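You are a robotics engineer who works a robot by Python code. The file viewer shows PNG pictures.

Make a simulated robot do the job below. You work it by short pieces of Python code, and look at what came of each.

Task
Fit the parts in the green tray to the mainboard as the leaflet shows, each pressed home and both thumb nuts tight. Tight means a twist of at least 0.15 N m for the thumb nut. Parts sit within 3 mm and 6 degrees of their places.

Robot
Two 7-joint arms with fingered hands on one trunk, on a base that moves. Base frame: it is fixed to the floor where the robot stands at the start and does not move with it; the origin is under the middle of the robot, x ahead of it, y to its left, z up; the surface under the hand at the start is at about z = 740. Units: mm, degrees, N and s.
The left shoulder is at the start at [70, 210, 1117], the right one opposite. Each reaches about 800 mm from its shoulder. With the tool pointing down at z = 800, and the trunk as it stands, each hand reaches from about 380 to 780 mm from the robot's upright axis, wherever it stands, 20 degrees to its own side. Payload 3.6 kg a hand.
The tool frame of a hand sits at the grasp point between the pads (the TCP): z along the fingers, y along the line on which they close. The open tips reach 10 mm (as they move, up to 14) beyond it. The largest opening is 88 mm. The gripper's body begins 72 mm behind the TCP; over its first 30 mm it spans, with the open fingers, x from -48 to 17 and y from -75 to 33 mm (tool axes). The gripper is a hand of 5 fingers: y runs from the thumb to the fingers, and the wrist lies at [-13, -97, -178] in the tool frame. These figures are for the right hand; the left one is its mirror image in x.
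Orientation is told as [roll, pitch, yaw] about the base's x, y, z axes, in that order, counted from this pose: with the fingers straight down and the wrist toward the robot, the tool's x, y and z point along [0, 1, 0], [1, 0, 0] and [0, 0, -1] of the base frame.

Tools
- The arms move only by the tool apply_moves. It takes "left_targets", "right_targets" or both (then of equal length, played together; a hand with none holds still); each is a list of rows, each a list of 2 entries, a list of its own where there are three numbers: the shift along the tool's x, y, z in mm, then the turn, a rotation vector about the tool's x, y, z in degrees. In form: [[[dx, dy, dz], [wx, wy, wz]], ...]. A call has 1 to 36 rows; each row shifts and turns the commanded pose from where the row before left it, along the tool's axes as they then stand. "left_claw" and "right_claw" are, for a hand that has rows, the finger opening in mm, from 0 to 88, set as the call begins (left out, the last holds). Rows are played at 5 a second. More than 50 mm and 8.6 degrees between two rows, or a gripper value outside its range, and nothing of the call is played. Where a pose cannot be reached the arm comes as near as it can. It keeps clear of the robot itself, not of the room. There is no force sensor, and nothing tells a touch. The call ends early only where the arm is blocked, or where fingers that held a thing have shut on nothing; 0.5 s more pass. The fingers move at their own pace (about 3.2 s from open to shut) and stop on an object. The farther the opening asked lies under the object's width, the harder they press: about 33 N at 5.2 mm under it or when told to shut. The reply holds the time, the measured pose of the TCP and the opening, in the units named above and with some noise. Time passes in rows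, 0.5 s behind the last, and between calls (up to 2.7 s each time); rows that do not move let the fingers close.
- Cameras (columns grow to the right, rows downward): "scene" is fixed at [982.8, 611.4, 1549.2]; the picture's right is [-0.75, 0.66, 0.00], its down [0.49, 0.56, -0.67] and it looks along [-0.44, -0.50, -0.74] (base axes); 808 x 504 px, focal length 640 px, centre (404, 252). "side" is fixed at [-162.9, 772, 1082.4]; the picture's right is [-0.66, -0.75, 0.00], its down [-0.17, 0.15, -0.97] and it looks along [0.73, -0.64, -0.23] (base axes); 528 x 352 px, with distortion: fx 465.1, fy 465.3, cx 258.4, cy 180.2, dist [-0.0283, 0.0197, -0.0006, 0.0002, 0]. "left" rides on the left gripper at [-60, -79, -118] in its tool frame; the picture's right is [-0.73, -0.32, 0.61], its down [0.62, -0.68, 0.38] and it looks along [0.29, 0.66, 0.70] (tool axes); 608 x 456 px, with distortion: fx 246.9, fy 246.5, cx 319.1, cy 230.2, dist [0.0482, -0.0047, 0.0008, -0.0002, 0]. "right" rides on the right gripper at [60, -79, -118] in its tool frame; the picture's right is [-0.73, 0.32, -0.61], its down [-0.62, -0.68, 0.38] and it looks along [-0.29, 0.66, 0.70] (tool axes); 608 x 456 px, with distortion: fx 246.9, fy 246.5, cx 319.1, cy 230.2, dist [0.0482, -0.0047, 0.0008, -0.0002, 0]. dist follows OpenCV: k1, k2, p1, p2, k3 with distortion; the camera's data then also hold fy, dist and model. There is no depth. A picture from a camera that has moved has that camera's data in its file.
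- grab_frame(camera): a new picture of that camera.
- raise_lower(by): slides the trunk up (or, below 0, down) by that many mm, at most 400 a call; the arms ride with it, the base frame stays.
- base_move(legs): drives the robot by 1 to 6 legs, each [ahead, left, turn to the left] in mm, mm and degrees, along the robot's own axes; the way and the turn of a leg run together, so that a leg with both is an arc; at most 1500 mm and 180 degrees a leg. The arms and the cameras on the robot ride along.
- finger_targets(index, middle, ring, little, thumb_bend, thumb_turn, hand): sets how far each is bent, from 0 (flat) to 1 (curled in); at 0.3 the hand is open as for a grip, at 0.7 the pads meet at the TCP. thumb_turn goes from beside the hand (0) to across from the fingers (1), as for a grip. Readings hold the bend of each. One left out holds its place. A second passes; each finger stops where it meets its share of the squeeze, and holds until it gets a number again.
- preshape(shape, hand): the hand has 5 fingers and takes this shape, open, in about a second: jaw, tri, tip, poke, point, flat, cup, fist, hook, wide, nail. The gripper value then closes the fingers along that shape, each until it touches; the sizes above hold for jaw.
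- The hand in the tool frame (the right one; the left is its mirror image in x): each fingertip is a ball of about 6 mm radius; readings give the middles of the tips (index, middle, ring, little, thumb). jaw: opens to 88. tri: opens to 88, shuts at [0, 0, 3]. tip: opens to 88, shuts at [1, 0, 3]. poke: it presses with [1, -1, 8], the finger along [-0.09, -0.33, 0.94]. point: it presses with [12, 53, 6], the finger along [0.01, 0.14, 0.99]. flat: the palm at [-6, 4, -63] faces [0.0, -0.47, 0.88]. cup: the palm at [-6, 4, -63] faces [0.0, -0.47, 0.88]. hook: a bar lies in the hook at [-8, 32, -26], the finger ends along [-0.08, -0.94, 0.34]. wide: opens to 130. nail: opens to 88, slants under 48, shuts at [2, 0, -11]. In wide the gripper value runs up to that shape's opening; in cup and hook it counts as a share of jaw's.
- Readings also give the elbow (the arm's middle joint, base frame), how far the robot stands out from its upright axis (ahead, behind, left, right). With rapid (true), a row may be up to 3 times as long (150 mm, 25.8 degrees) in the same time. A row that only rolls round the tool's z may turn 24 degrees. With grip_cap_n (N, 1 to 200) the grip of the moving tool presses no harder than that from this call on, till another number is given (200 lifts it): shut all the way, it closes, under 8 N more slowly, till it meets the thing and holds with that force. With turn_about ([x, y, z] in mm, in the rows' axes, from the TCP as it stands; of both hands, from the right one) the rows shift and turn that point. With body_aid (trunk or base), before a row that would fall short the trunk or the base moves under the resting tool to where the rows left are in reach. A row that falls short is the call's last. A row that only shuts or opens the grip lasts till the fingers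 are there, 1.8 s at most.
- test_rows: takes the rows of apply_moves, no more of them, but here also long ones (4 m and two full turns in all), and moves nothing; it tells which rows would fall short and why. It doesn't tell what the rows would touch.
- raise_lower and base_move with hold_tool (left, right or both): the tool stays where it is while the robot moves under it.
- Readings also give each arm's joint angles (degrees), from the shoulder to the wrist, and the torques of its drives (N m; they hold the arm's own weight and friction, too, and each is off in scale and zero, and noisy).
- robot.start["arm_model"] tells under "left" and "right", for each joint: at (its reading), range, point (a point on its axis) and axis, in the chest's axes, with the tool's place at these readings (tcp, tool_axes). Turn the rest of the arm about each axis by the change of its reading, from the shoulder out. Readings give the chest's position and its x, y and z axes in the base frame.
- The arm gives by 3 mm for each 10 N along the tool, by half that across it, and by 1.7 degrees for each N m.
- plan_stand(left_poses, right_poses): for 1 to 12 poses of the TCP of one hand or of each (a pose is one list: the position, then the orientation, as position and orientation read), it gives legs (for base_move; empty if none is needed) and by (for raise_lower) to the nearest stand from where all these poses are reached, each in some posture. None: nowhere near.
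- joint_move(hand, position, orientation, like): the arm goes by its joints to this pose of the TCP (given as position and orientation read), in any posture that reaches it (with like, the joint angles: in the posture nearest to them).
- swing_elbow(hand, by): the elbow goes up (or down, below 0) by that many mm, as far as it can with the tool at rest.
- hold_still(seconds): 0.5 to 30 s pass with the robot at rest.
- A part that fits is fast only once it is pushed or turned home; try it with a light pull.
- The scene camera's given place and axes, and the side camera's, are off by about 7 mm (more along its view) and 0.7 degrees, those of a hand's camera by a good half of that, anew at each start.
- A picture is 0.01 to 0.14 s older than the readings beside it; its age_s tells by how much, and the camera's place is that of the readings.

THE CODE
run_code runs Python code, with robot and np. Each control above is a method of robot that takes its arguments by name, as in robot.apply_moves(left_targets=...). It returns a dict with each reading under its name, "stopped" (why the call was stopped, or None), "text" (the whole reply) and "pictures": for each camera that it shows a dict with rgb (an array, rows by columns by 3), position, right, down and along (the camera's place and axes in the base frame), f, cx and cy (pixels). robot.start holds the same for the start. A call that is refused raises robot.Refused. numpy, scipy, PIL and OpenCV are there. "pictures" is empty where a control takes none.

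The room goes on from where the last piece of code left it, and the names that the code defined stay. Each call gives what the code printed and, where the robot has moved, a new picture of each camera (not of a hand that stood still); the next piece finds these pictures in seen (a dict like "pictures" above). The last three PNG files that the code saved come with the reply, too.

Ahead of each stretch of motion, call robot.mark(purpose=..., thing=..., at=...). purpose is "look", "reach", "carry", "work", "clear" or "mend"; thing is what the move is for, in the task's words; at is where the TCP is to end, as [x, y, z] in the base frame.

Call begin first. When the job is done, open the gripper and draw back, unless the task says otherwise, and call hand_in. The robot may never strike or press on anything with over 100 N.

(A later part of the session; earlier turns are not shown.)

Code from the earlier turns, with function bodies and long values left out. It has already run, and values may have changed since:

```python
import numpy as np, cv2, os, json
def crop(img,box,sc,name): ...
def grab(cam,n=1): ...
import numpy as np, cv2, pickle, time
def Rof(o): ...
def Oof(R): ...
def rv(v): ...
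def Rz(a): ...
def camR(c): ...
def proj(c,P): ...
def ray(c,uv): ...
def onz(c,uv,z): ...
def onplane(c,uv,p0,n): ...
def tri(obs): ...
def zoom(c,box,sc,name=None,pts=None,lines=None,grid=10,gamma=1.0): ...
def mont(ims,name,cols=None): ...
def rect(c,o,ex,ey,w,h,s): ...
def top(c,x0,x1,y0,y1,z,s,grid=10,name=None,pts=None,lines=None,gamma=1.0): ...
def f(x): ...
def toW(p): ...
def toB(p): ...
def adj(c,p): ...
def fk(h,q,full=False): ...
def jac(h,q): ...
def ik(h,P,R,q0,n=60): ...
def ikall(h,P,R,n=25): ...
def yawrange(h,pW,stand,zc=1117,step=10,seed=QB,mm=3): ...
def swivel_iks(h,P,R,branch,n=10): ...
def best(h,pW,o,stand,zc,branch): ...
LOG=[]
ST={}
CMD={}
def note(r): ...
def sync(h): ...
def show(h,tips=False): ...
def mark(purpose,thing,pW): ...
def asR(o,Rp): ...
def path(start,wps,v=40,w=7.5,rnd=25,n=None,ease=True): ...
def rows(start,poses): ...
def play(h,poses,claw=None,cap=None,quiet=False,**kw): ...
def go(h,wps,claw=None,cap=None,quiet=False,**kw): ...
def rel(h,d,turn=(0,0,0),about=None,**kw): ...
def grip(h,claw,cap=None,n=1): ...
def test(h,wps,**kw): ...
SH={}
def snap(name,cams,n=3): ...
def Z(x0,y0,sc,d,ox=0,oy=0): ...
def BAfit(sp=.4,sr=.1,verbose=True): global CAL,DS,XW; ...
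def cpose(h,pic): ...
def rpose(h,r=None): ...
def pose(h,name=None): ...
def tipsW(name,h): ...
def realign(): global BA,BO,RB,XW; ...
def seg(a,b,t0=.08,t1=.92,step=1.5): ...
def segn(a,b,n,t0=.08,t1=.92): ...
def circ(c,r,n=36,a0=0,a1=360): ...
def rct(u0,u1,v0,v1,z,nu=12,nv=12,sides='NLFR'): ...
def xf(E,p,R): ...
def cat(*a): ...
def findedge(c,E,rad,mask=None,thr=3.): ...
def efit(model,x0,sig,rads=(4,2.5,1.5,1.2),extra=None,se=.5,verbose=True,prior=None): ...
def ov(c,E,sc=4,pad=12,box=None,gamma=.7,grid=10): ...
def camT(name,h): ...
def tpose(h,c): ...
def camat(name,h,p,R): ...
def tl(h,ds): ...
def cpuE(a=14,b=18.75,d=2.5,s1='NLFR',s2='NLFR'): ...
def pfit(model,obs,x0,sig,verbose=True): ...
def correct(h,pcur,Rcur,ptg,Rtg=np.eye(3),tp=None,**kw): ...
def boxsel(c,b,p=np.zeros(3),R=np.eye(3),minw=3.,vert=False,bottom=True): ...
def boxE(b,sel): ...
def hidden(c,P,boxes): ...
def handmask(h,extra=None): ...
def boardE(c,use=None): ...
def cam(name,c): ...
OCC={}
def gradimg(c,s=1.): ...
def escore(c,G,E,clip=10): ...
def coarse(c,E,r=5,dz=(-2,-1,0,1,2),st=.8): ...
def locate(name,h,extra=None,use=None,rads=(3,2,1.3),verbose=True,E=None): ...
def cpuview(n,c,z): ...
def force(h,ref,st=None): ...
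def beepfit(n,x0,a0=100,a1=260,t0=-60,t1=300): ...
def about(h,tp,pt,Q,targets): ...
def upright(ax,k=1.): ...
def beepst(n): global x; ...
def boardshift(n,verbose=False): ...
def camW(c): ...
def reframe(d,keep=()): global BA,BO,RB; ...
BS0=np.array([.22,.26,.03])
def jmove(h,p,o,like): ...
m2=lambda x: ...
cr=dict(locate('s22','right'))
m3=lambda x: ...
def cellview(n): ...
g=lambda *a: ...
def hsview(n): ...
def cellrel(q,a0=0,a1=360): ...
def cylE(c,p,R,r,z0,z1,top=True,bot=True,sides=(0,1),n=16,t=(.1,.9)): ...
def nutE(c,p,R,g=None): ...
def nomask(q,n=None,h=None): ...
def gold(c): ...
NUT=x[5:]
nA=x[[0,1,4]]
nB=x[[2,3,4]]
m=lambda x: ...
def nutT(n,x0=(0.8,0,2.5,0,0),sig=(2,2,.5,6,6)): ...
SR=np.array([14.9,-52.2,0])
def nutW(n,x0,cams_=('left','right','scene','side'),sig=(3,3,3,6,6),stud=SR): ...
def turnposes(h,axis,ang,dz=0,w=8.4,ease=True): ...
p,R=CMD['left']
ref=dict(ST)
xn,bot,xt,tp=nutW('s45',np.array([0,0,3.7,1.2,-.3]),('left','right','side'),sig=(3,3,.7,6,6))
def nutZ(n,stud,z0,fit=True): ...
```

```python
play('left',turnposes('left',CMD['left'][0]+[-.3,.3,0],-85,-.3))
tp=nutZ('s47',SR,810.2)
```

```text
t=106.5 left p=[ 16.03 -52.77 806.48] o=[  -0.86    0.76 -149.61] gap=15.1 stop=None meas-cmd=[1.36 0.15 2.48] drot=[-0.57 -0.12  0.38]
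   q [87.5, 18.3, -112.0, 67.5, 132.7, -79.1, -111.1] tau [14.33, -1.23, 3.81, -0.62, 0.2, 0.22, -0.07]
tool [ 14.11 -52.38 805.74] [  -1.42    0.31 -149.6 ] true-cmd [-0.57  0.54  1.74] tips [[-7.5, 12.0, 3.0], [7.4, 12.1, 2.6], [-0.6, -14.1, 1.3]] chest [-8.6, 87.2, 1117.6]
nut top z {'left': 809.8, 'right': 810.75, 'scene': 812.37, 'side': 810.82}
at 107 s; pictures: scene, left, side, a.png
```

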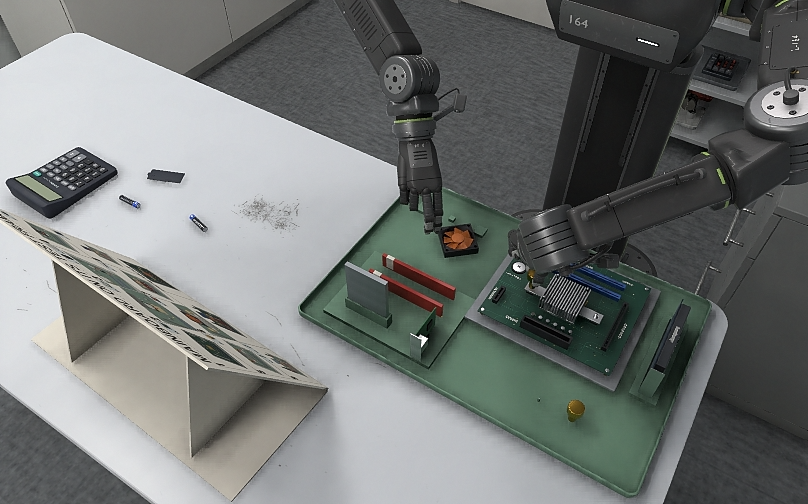

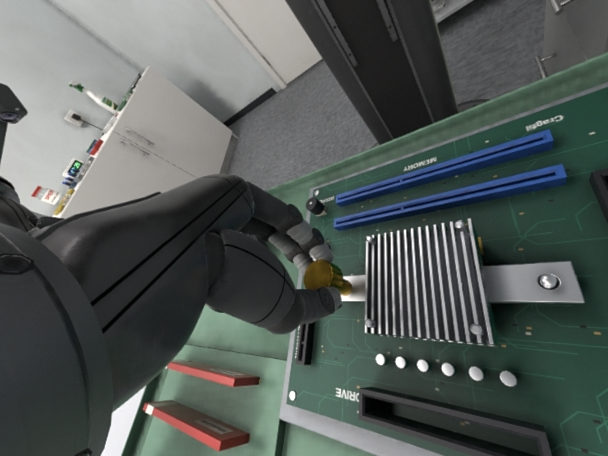

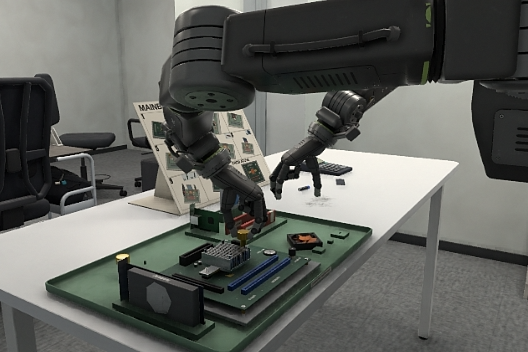

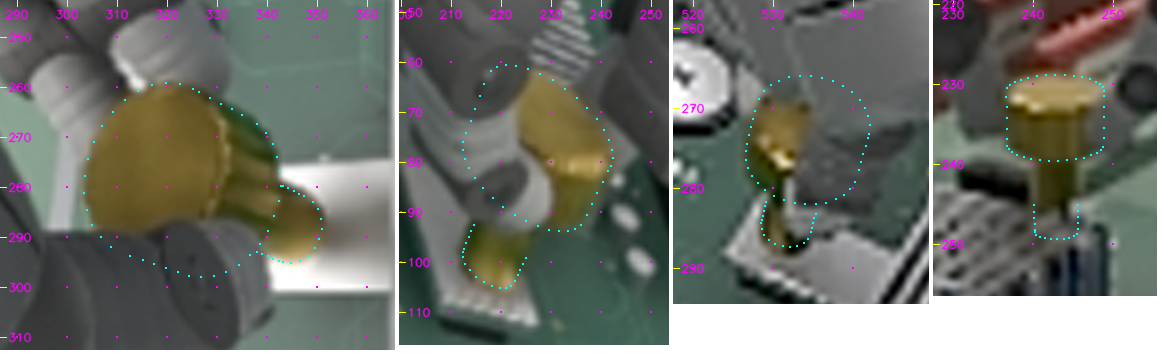

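```python
def sideprof(n,x0=239,x1=246,y0=224,y1=246):
    im=SH[n]['side']['rgb'][y0:y1,x0:x1].astype(float); return im.mean(1)
for n in ('s44','s45','s47'):
    pr=sideprof(n); print(n,'R',pr[2:19,0].round().astype(int),'\n    R-B',(pr[2:19,0]-pr[2:19,2]).round().astype(int))
q=cam('s47','side'); print([proj(q,SR+[0,0,z]) for z in (811,810,807)])
mont([zoom(SH[n]['side'],(230,222,256,256),12,grid=5) for n in ('s44','s45','s47')]+[zoom(SH[n]['right'],(205,75,245,118),9,gamma=.7,grid=5) for n in ('s38','s45','s46','s47')]+[zoom(SH[n]['left'],(328,265,368,308),9,gamma=.7,grid=5) for n in ('s45','s46','s47')],'a.png',4)
```

```text
s44 R [ 76  66  61 126 139 140 161  82  57  58  57  55  53  56  44  29  28] 
    R-B [43 37 38 53 70 80 79 60 51 45 43 41 39 33 24 18 17]
s45 R [ 76  66  65 124 140 141 161  80  53  55  54  52  50  52  43  29  27] 
    R-B [44 37 39 53 70 80 78 58 49 43 41 40 37 31 23 18 17]
s47 R [ 74  58  53  97 145 141 151 116  48  51  49  48  46  44  46  33  30] 
    R-B [46 41 42 51 67 79 80 68 47 41 38 37 35 30 24 20 18]
[array([242.79, 230.55]), array([242.79, 231.09]), array([242.8 , 232.72])]
at 107 s; pictures: a.png
```

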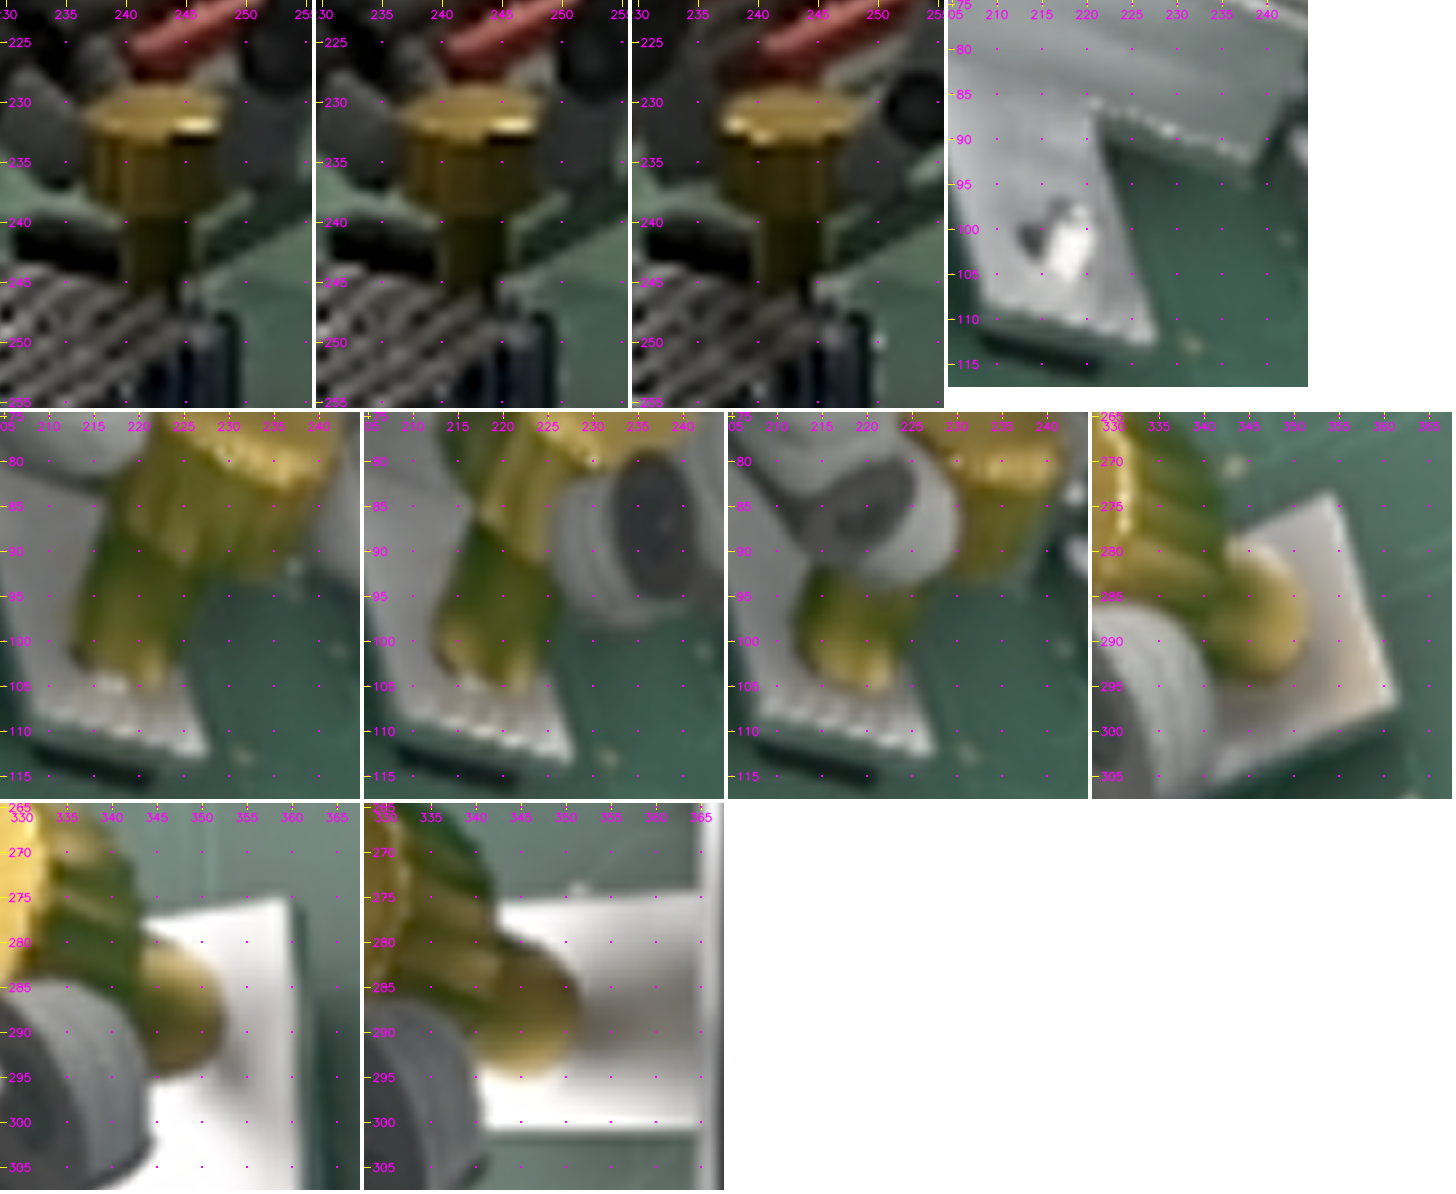

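```python
def roll(h,ang,w):
    return turnposes(h,CMD[h][0],ang,0,w)
def back(pos,yaw=10,gap=32):
    p,R=CMD['left']; y0=Oof(R)[2]; y0=y0-360 if y0>90 else y0
    pre=[(p,R)]; q=(np.array(pos,float),Rof([0,0,y0]))
    if np.linalg.norm(q[0]-p)>.05 or not np.allclose(q[1],R,atol=1e-4): pre.append(q)
    sv=CMD['left']; CMD['left']=pre[-1]; ps=roll('left',yaw-y0,17); CMD['left']=sv
    play('left',pre+ps,claw=gap,quiet=True)
def stroke(ang=-160,cap=14,w=11):
    play('left',[CMD['left']]+roll('left',ang,w),claw=0,cap=cap,quiet=True)
    print('t',ST['t'],'gap',ST['left_finger_gap'],'tau',ST['left_joint torques'],'tips',[ST['left_fingertips'][i] for i in (0,1,4)])
PR=np.array([15.0,-52.7,806.8])
back(PR); show('left',True); tp=nutZ('s48',SR,810.3); os.replace('a.png','b.png')
if np.linalg.norm((tp[0]-SR)[:2])<2:
    stroke(); tp=nutZ('s49',SR,809.8)
    print(sideprof('s49')[2:19,0].round())
```

```text
t=110.9 left p=[ 16.04 -53.7  808.5 ] o=[-0.18 -0.14  7.88] gap=32.4 stop=None meas-cmd=[ 1.04 -1.    1.7 ] drot=[-0.16 -0.16 -2.12]
   q [90.7, 26.8, -116.1, 114.7, 41.0, -76.1, 111.2] tau [13.37, -0.34, 4.91, -0.09, -0.4, -0.23, 0.06]
   tips [[-6.7, 22.1, 3.5], [7.5, 21.9, 2.7], [20.9, -6.2, -45.7], [31.3, -7.2, -52.0], [0.2, -23.2, 2.1]] bend [0.56, 0.55, 0.95, 0.97, 0.55, 1.0]
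tool [ 15.62 -52.94 806.63] [-0.11 -0.47  7.92] true-cmd [ 0.62 -0.24 -0.17] tips [[-6.7, 22.1, 3.5], [7.5, 21.9, 2.7], [0.2, -23.2, 2.1]] chest [-8.3, 87.0, 1117.4]
nut top z {'left': 810.02, 'right': 811.37, 'scene': 810.17, 'side': 810.8}
t 116.0 gap 13.9 tau [16.3, -0.56, 6.27, -1.72, 0.57, 0.64, -0.16] tips [[-7.5, 12.1, 3.7], [7.8, 11.9, 3.1], [-0.6, -13.0, 1.9]]
tool [ 13.9  -52.15 806.11] [  -0.07   -0.57 -152.18] true-cmd [-1.1   0.55 -0.69] tips [[-7.5, 12.1, 3.7], [7.8, 11.9, 3.1], [-0.6, -13.0, 1.9]] chest [-8.7, 87.7, 1117.1]
nut top z {'left': 809.43, 'right': 810.31, 'scene': 812.23, 'side': 810.28}
[ 75.  60.  57.  84. 148. 145. 151. 137.  44.  47.  46.  45.  43.  41.  44.  28.  26.]
at 116 s; pictures: scene, side, b.png, a.png
```

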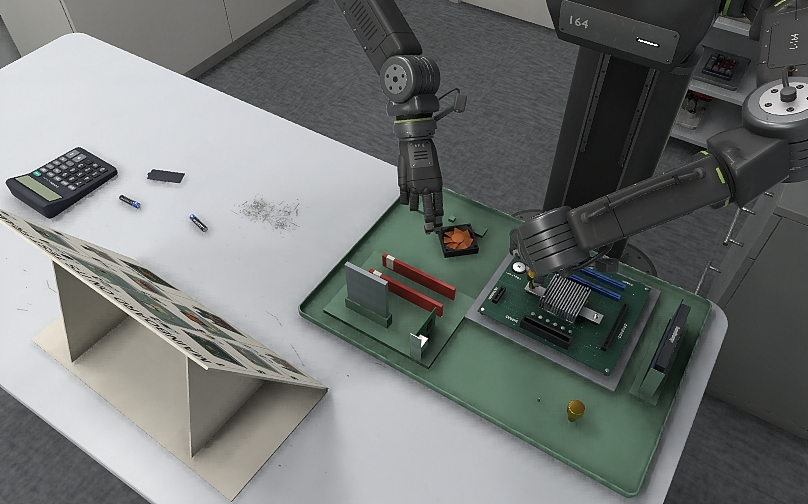

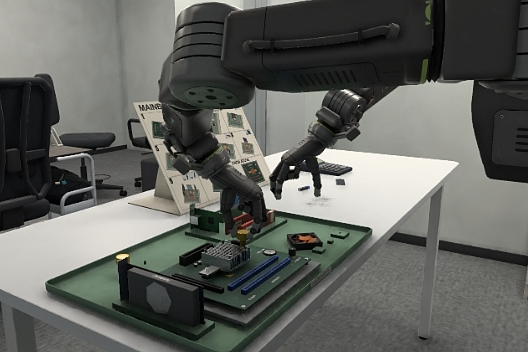

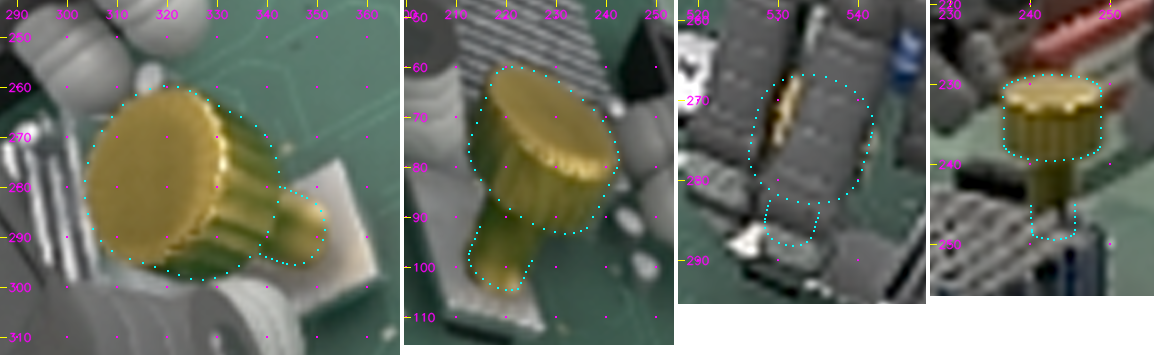

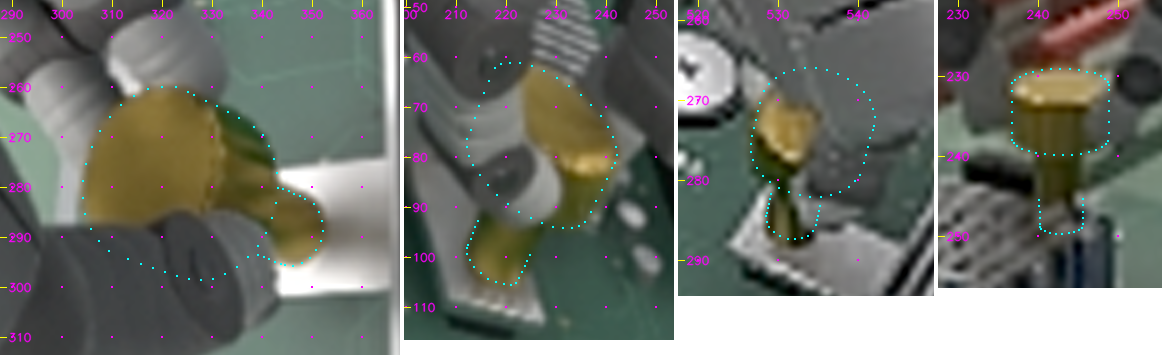

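```python
for l in LOG[-2:]: print([t for t in l['text'].split('\n') if not t.startswith(('left_','right_','chest','t:','stands','robot x','trunk'))])
def resyaw():
    p,R=CMD['left']; y=(Oof(pose('left')[1])[2]+Oof(rpose('left')[1])[2])/2; d=y-Oof(R)[2]
    if abs(d)>.8: CMD['left']=(p,Rz(d)@R); print('yaw resync',round(d,1))
resyaw()
def twist():
    t=ST['left_fingertips']; return (t[0][0]+t[1][0])/2-t[4][0]
k=50
for i in range(3):
    PR[2]-=.4
    back(PR,5); resyaw(); stroke(-155); tp=nutZ(f's{k}',SR,809.8-.4*i); k+=1
    print('twist',round(twist(),1),sideprof(f's{k-1}')[3:14,0].round())
    if abs(twist())>2.5 or ST['left_finger_gap']<11: break
```

```text
["left joints allow a turn about the tool's z of: [70.0, -100.0]"]
["left joints allow a turn about the tool's z of: [20.0, -80.0]"]
yaw resync -2.3
t 126.3 gap 11.5 tau [16.08, -0.55, 6.25, -1.66, 0.53, 0.43, -0.1] tips [[-7.8, 10.9, 3.7], [6.9, 12.1, 3.5], [0.2, -14.6, 2.5]]
tool [ 13.79 -52.63 805.3 ] [  -0.06   -0.58 -149.73] true-cmd [-1.21  0.07 -1.1 ] tips [[-7.8, 10.9, 3.7], [6.9, 12.1, 3.5], [0.2, -14.6, 2.5]] chest [-8.5, 87.7, 1117.5]
nut top z {'left': 809.06, 'right': 810.4, 'scene': 810.56, 'side': 809.95}
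twist -0.6 [ 60.  59.  71. 147. 146. 149. 173.  46.  51.  50.  48.]
t 136.1 gap 12.1 tau [16.08, -1.71, 5.58, -0.91, 0.74, 0.16, -0.06] tips [[-7.8, 11.6, 3.4], [6.1, 12.8, 3.8], [0.1, -14.0, 3.7]]
tool [ 14.48 -52.49 805.17] [   0.27   -0.83 -149.64] true-cmd [-0.52  0.21 -0.83] tips [[-7.8, 11.6, 3.4], [6.1, 12.8, 3.8], [0.1, -14.0, 3.7]] chest [-8.0, 87.0, 1117.5]
nut top z {'left': 808.81, 'right': 809.84, 'scene': 808.76, 'side': 809.89}
twist -1.0 [ 60.  60.  70. 137. 148. 149. 171.  62.  57.  56.  53.]
t 145.8 gap 14.2 tau [16.72, -0.15, 4.73, -1.57, 0.24, -0.29, -0.01] tips [[-7.5, 11.3, 2.9], [7.9, 11.8, 3.2], [-0.9, -14.9, 2.1]]
tool [ 13.97 -53.63 804.94] [  -0.11   -0.53 -149.66] true-cmd [-1.03 -0.93 -0.66] tips [[-7.5, 11.3, 2.9], [7.9, 11.8, 3.2], [-0.9, -14.9, 2.1]] chest [-7.6, 86.7, 1115.2]
nut top z {'left': 808.53, 'right': 810.06, 'scene': 809.7, 'side': 809.66}
twist 1.1 [ 59.  58.  64. 122. 150. 149. 168.  84.  47.  47.  46.]
at 146 s; pictures: scene, side, a.png
```

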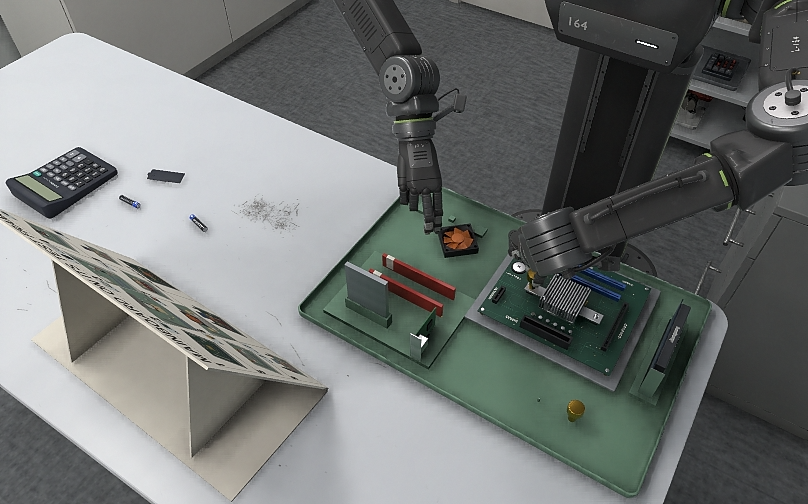

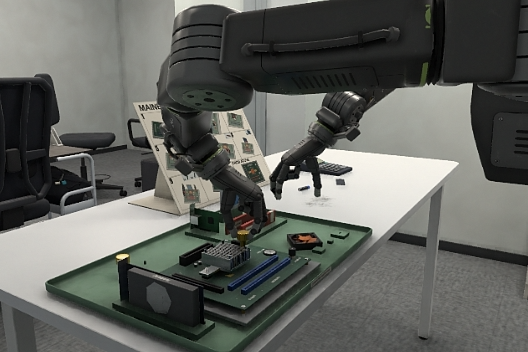

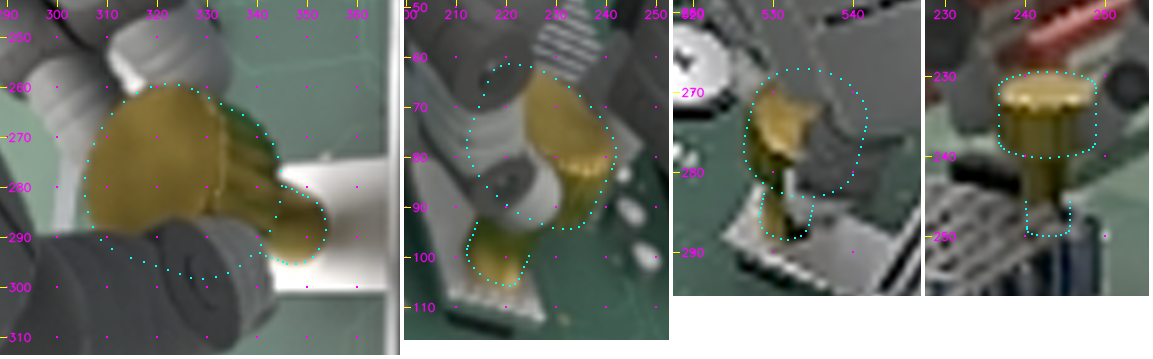

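```python
def cycle(stud,z0,ztool,ang=-155,y0=5,cap=14,w=11):
    global k
    back(CMD['left'][0],y0); resyaw()
    snap(f'b{k}',['left','scene','side'],2); c=locate(f'b{k}','left',[[[300,255],[335,255],[355,285],[345,300],[300,295]]],verbose=False); p,R=tpose('left',c)
    ct=gold(camT(f'b{k}','left')); x=efit(lambda x:[(ct,cylE(ct,x[:3],np.eye(3),NUT[0],-NUT[1],-.4,n=24))],[0,0,z0-p[2]],[2,2,.3],verbose=False)
    d=(stud+[.4,-.2,ztool])-p; print(' open: tool',p,'nut in tool',x,'corr',d,'tau7',ST['left_joint torques'][4:],'tray',boardshift(f'b{k}')-BS0)
    d=np.clip(d,-1.5,1.5)*.7; P,Rr=CMD['left']; first=[(P+d,Rr)] if np.linalg.norm(d)>.35 else []
    sv=CMD['left']; CMD['left']=(first or [sv])[-1]; ps=first+[CMD['left']]+roll('left',ang,w); CMD['left']=sv
    play('left',ps,claw=0,cap=cap,quiet=True)
    print('t',ST['t'],'gap',ST['left_finger_gap'],'tau',ST['left_joint torques'],'twist',round(twist(),1))
    nutZ(f's{k}',stud,z0-.3); k+=1
for i in range(4):
    cycle(SR,809.5-.33*i,805.4-.25*i)
    if twist()>2.6 or ST['left_finger_gap']<10.5 or ST['left_joint torques'][6]<-.25: break
```

```text
open: tool [ 15.51 -51.94 805.02] nut in tool [-1.22 -0.45  4.4 ] corr [-0.21 -0.46  0.38] tau7 [-0.41, -0.19, 0.08] tray [ 0.03 -0.02 -0.23]
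t 155.0 gap 13.4 tau [18.39, -1.27, 6.56, -2.11, 0.64, 0.67, -0.16] twist 0.1
tool [ 14.06 -53.32 805.02] [   0.1    -0.67 -149.23] true-cmd [-0.79 -0.3  -0.85] tips [[-7.4, 10.9, 2.9], [6.8, 11.3, 2.7], [-0.4, -15.1, 2.1]] chest [-9.5, 87.2, 1117.5]
nut top z {'left': 808.23, 'right': 809.21, 'scene': 808.17, 'side': 809.22}
 open: tool [ 14.75 -53.08 805.78] nut in tool [-0.65  0.73  3.42] corr [ 0.55  0.68 -0.63] tau7 [-0.41, -0.21, 0.06] tray [ 0.02 -0.02 -0.23]
t 164.6 gap 14.3 tau [17.66, -1.32, 6.42, -1.85, 0.32, 1.01, -0.16] twist 0.7
tool [ 14.78 -52.5  805.11] [   0.1    -0.96 -149.46] true-cmd [-0.47  0.05 -0.31] tips [[-7.9, 12.7, 4.7], [7.9, 13.4, 3.0], [-0.7, -13.7, 2.6]] chest [-9.1, 86.9, 1117.7]
nut top z {'left': 807.83, 'right': 808.65, 'scene': 808.58, 'side': 808.45}
 open: tool [ 15.92 -52.2  805.37] nut in tool [-1.45 -0.07  3.4 ] corr [-0.62 -0.2  -0.47] tau7 [-0.37, -0.21, 0.09] tray [ 0.07 -0.02 -0.23]
t 173.8 gap 13.3 tau [16.77, -1.35, 5.57, -0.4, 0.74, -0.16, 0.0] twist 0.4
tool [ 14.43 -52.64 804.78] [   0.09   -0.68 -149.53] true-cmd [-0.38  0.04 -0.31] tips [[-7.7, 11.9, 3.9], [7.0, 13.2, 3.4], [-0.8, -14.2, 2.6]] chest [-7.2, 86.7, 1117.5]
nut top z {'left': 807.49, 'right': 808.18, 'scene': 808.01, 'side': 808.18}
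 open: tool [ 15.15 -52.45 804.65] nut in tool [-0.8  -0.06  3.88] corr [0.15 0.05 0.  ] tau7 [-0.38, -0.19, 0.06] tray [ 0.05 -0.05 -0.23]
t 183.2 gap 11.8 tau [16.35, -1.59, 5.7, -1.34, 0.6, 0.32, -0.13] twist -0.6
tool [ 14.79 -52.79 804.19] [   0.11   -0.72 -149.23] true-cmd [-0.01 -0.1  -0.9 ] tips [[-9.3, 12.0, 3.8], [6.1, 13.3, 2.2], [-1.0, -14.6, 2.8]] chest [-8.5, 86.2, 1120.6]
nut top z {'left': 807.15, 'right': 807.87, 'scene': 808.27, 'side': 808.15}
at 183 s; pictures: scene, side, a.png
```

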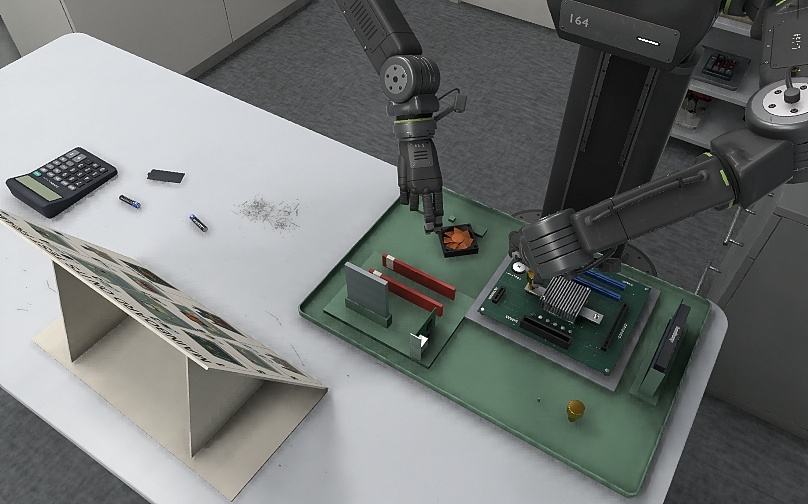

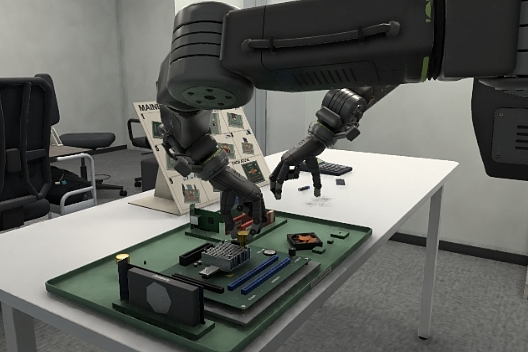

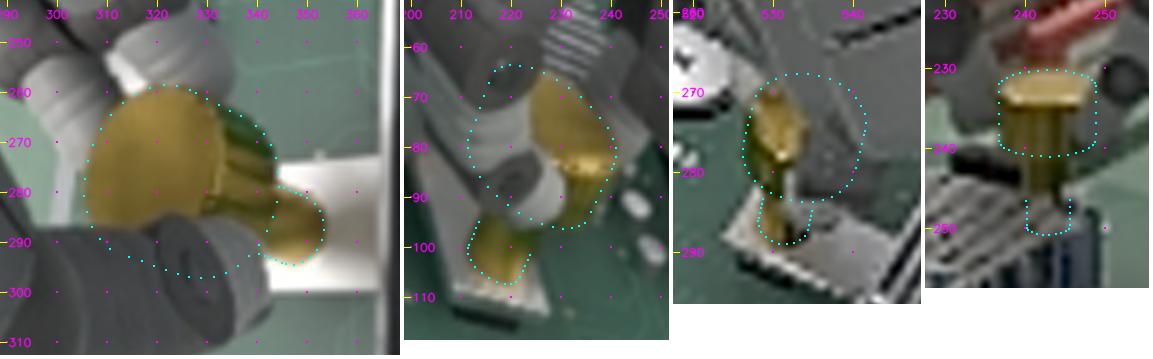

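```python
def report(stud,z0):
    global k
    print('t',ST['t'],'gap',ST['left_finger_gap'],'tau',ST['left_joint torques'],'twist',round(twist(),1)); nutZ(f's{k}',stud,z0); k+=1
def bound(): return twist()>2.4 or ST['left_finger_gap']<10.5 or ST['left_joint torques'][6]<-.24
for i in range(2):
    cycle(SR,808-.33*i,804.5,ang=-75)
    if bound(): break
    play('left',roll('left',-80,11),quiet=True); report(SR,807.6-.33*i)
    if bound(): break
```

```text
open: tool [ 15.19 -52.21 804.69] nut in tool [-0.98 -0.18  3.36] corr [ 0.11 -0.19 -0.19] tau7 [-0.38, -0.19, 0.06] tray [ 0.08 -0.06 -0.23]
t 191.0 gap 12.9 tau [15.01, -0.11, 7.19, -1.75, -0.06, 1.06, -0.01] twist 1.2
tool [ 14.73 -52.99 804.62] [ -0.48  -0.56 -69.37] true-cmd [-0.08 -0.3  -0.47] tips [[-7.8, 11.5, 3.3], [6.9, 13.2, 2.9], [-1.6, -14.3, 2.5]] chest [-8.4, 87.9, 1118.1]
nut top z {'left': 807.51, 'right': 807.8, 'scene': 807.96, 'side': 807.23}
t 193.8 gap 12.7 tau [15.9, -0.54, 5.12, 0.08, 0.61, -0.23, -0.03] twist 2.9
tool [ 14.12 -53.39 803.88] [   0.04   -0.79 -149.51] true-cmd [-0.68 -0.7  -1.21] tips [[-7.8, 11.5, 3.3], [7.2, 11.5, 2.4], [-3.2, -14.6, 2.7]] chest [-7.2, 86.7, 1118.1]
nut top z {'left': 806.94, 'right': 807.45, 'scene': 807.57, 'side': 807.71}
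at 194 s; pictures: scene, side, a.png
```

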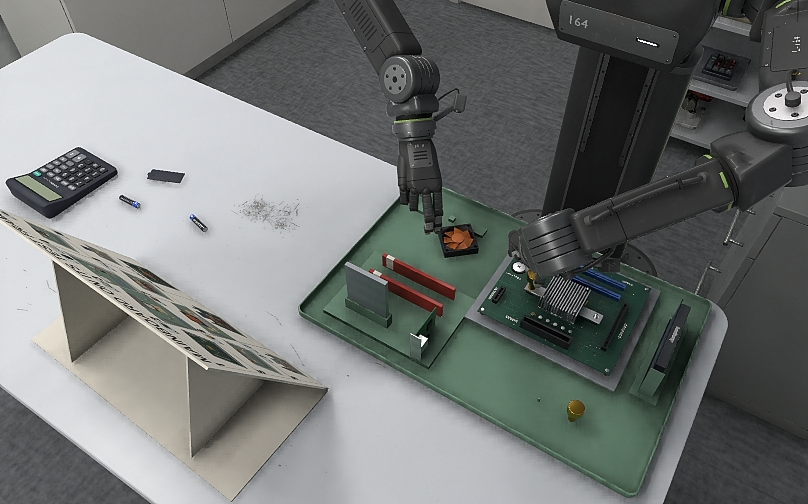

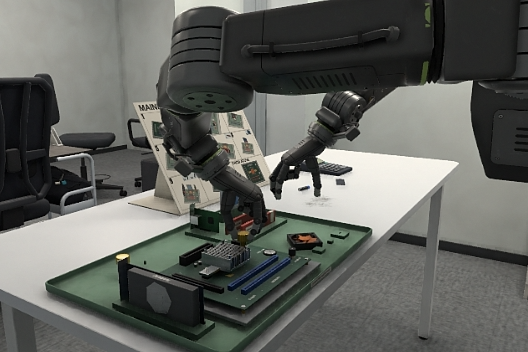

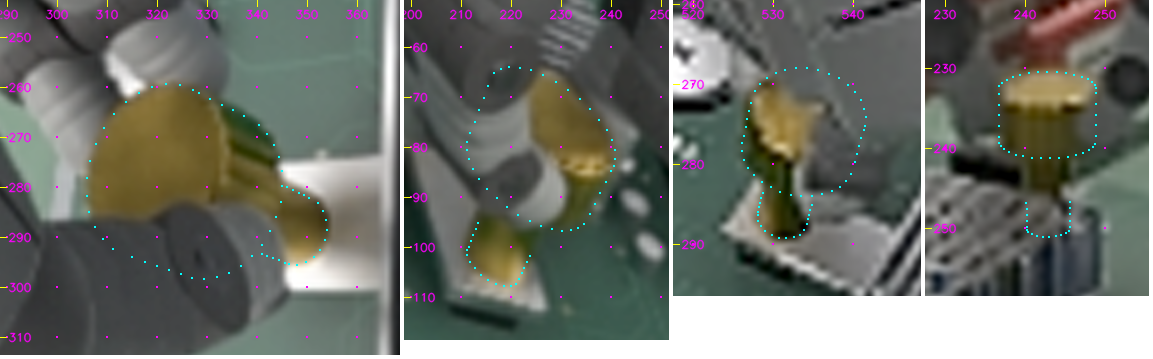

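```python
def Tz_raw(st,h='left'):
    q=np.array(st[h+'_joint angles']); P,R,pts,axs=fk(h,q,True); r=P-pts[5]; r/=np.linalg.norm(r)
    w=np.linalg.solve(axs[4:].T,r)/r[2]           # weights on tau5..7
    g=R.T@np.array([0,0,-1.])
    return w@np.array(st[h+'_joint torques'][4:]),np.array([*w,g[0]]),np.linalg.norm(w*[.07,.07,.025])
D=[(l['t'],Oof(rpose('left',l)[1])[2],*Tz_raw(l)) for l in LOG if l['t']>52]
A=np.array([d[3]/d[4] for d in D]); y=np.array([d[2]/d[4] for d in D]); co_=np.linalg.lstsq(A[:,:3],y,rcond=None)[0]; print(co_,np.std(y-A[:,:3]@co_))
def Tz(st=None):
    v,f,sd=Tz_raw(st or ST); return round(float(-(v-f[:3]@co_)),3),round(float(sd),3)
print([(l['t'],round(Oof(rpose('left',l)[1])[2]),Tz(l)[0]) for l in LOG if l['t']>100])
def bound(): return ST['left_finger_gap']<10 or Tz()[0]>.1
cycle(SR,807.7,804.5,ang=-40); print(Tz())
if not bound():
    play('left',roll('left',-75,11),quiet=True); report(SR,807.4); print(Tz())
if not bound():
    play('left',roll('left',-40,11),quiet=True); report(SR,807.4); print(Tz())
```

```text
[ 0.06 -0.17 -0.01] 1.3012813531950378
[(100.2, 10, 0.07), (101.0, 10, -0.035), (103.7, -65, 0.032), (106.5, -150, -0.001), (110.9, 8, -0.022), (116.0, -152, 0.019), (121.3, 5, -0.018), (126.3, -150, -0.006), (131.2, 5, 0.046), (136.1, -150, -0.003), (140.9, 5, 0.011), (145.8, -150, 0.023), (150.1, 5, -0.043), (155.0, -149, 0.018), (159.3, 5, -0.022), (164.6, -149, -0.044), (168.8, 5, -0.061), (173.8, -150, -0.012), (178.3, 6, -0.022), (183.2, -149, 0.046), (187.6, 6, -0.023), (191.0, -69, -0.013), (193.8, -150, 0.035)]
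 open: tool [ 14.54 -52.33 804.91] nut in tool [-0.17  0.01  2.77] corr [ 0.76 -0.07 -0.41] tau7 [-0.37, -0.17, 0.0] tray [ 0.06 -0.06 -0.23]
t 201.3 gap 13.5 tau [13.9, -0.92, 6.72, 0.19, -0.56, 0.75, 0.02] twist 6.1
tool [ 15.08 -52.33 804.51] [  0.02  -0.02 -34.18] true-cmd [-0.26  0.41 -0.29] tips [[-7.2, 13.7, 2.9], [8.4, 11.8, 2.3], [-5.5, -13.2, 3.1]] chest [-9.3, 86.9, 1119.6]
nut top z {'left': 807.62, 'right': 807.87, 'scene': 806.47, 'side': 807.76}
(0.154, 0.031)
at 201 s; pictures: scene, left, side, a.png
```

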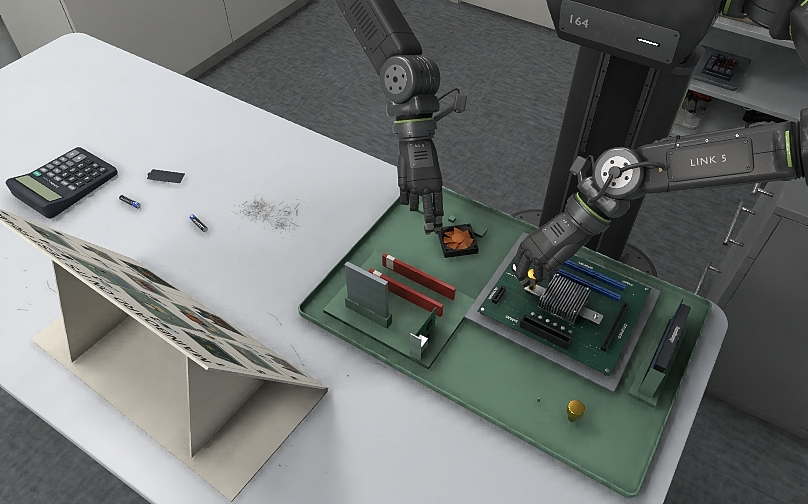

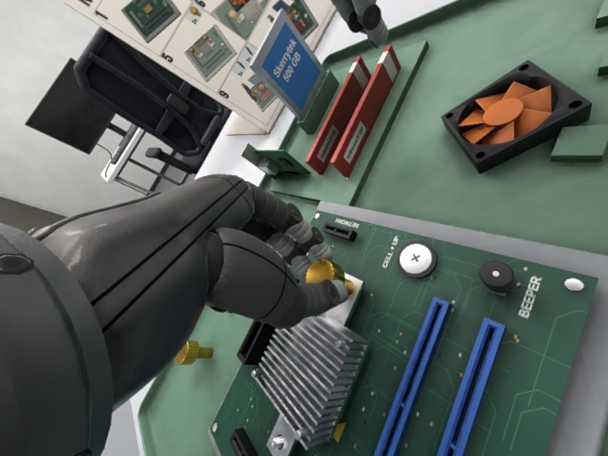

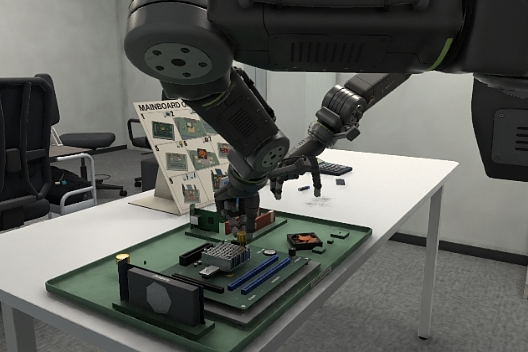

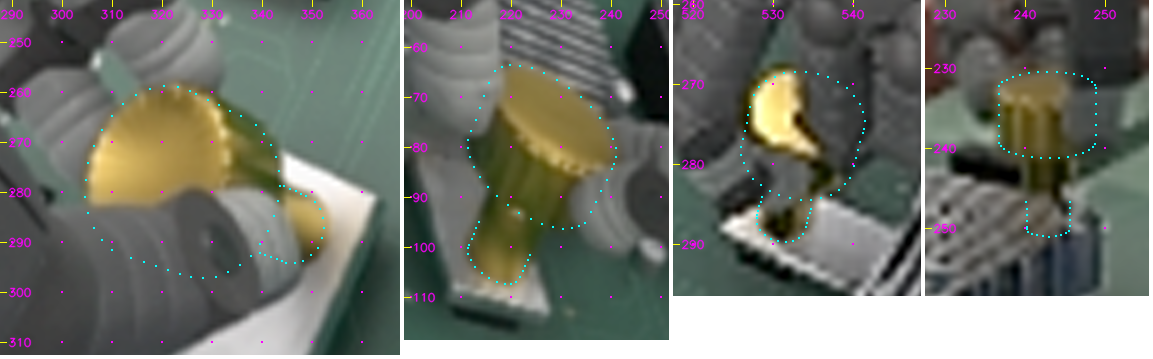

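```python
def Tavg(n=2):
    v=[Tz()[0]]
    for i in range(n): note(robot.hold_still(seconds=.5)); v.append(Tz()[0])
    print('Tz',v,'mean',np.mean(v).round(3),'sd each',Tz()[1],'twist',round(twist(),1),[ST['left_fingertips'][i] for i in (0,1,4)]); return np.mean(v)
play('left',[CMD['left']]+turnposes('left',CMD['left'][0],-10,0,4,False),cap=21,quiet=True); Tavg(1); report(SR,807.4)
```

```text
Tz [0.24, 0.225] mean 0.232 sd each 0.032 twist 3.0 [[-6.7, 12.6, 2.9], [8.3, 12.7, 2.7], [-2.2, -12.7, 1.7]]
t 203.2 gap 12.1 tau [15.37, -0.2, 7.44, -2.19, -0.87, 0.4, -0.14] twist 3.0
tool [ 14.3  -53.18 804.91] [ -0.05  -0.06 -44.3 ] true-cmd [-1.04 -0.45  0.1 ] tips [[-6.7, 12.6, 2.9], [8.3, 12.7, 2.7], [-2.2, -12.7, 1.7]] chest [-9.7, 86.5, 1119.7]
nut top z {'left': 807.11, 'right': 807.48, 'scene': 806.14, 'side': 807.51}
at 203 s; pictures: scene, left, side, a.png
```

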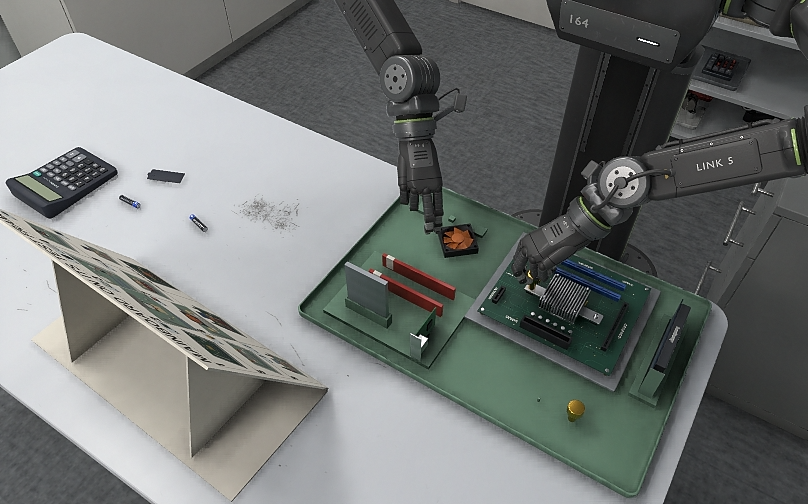

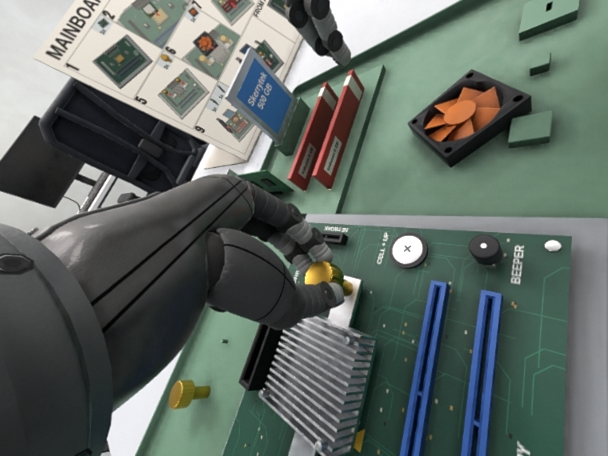

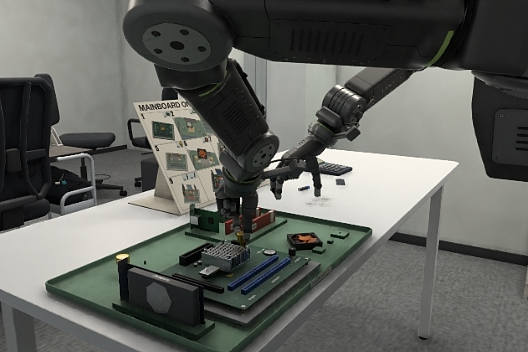

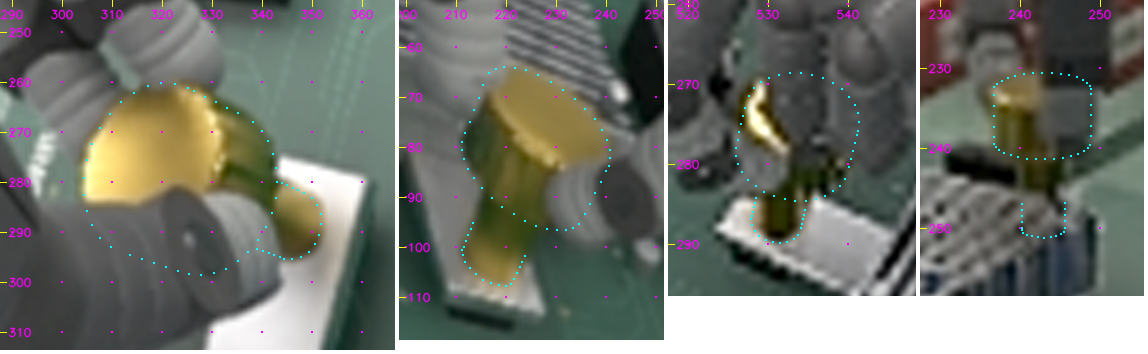

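```python
play('left',turnposes('left',CMD['left'][0],-8,0,4,False),quiet=True); Tavg(0)
p,R=CMD['left']; mark('clear','thumb nut',p+[0,0,30])
play('left',[(p,R),(p,R)],claw=36,quiet=True)
mark('reach','thumb nut',[*nB[:2],775]); Rg=Rof([0,0,10])
go('left',[(p+[0,0,32],None),(nB*[1,1,0]+[-2.3,-1.5,825],Rg),(nB*[1,1,0]+[-2.3,-1.5,795],Rg)],v=30,rnd=16); show('left',True)
OCC['nutR']=[4,26,-63,-41.4,794,807.5]
snap('s70',['left','scene','side','right'],3); print(boardshift('s70')-BS0)
ct=gold(camT('s70','left')); m=lambda x:[(ct,nutE(ct,x[:3],np.eye(3)))]
x=efit(m,[0,0,nA[2]-794.6],[2,2,.5],rads=(6,4,2.5,1.5,1.2)); mont([ov(*m(x)[0],6),zoom(nomask(cr,'s70','right'),(170,30,260,125),5,gamma=.7)],'a.png')
```

```text
Tz [0.319] mean 0.319 sd each 0.035 twist 3.0 [[-6.7, 12.6, 2.9], [8.3, 12.7, 2.7], [-2.2, -12.7, 1.7]]
t=209.2 left p=[167.07  84.28 796.11] o=[-0.35  0.02 10.65] gap=35.9 stop=None meas-cmd=[-0.94  0.55  1.11] drot=[-0.34 -0.04  0.65]
   q [90.9, 35.4, -117.4, 83.8, 52.0, -49.8, 82.5] tau [14.52, -0.29, 5.1, -0.97, -0.4, 0.13, 0.08]
t=209.2 left p=[167.07  84.28 796.11] o=[-0.35  0.02 10.65] gap=35.9 stop=None meas-cmd=[-0.94  0.55  1.11] drot=[-0.34 -0.04  0.65]
   q [90.9, 35.4, -117.4, 83.8, 52.0, -49.8, 82.5] tau [14.52, -0.29, 5.1, -0.97, -0.4, 0.13, 0.08]
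   tips [[-7.2, 22.7, 2.4], [6.8, 24.2, 4.3], [21.4, -6.3, -46.8], [30.1, -7.4, -51.2], [-0.5, -25.3, 1.9]] bend [0.54, 0.54, 0.95, 0.96, 0.53, 1.0]
[ 0.25 -0.16 -0.22]
x [  2.77  -1.37 -17.11] 
  sd [0.25 0.19 0.41] [(61, 62, 0.18)]
at 209 s; pictures: scene, left, side, a.png
```

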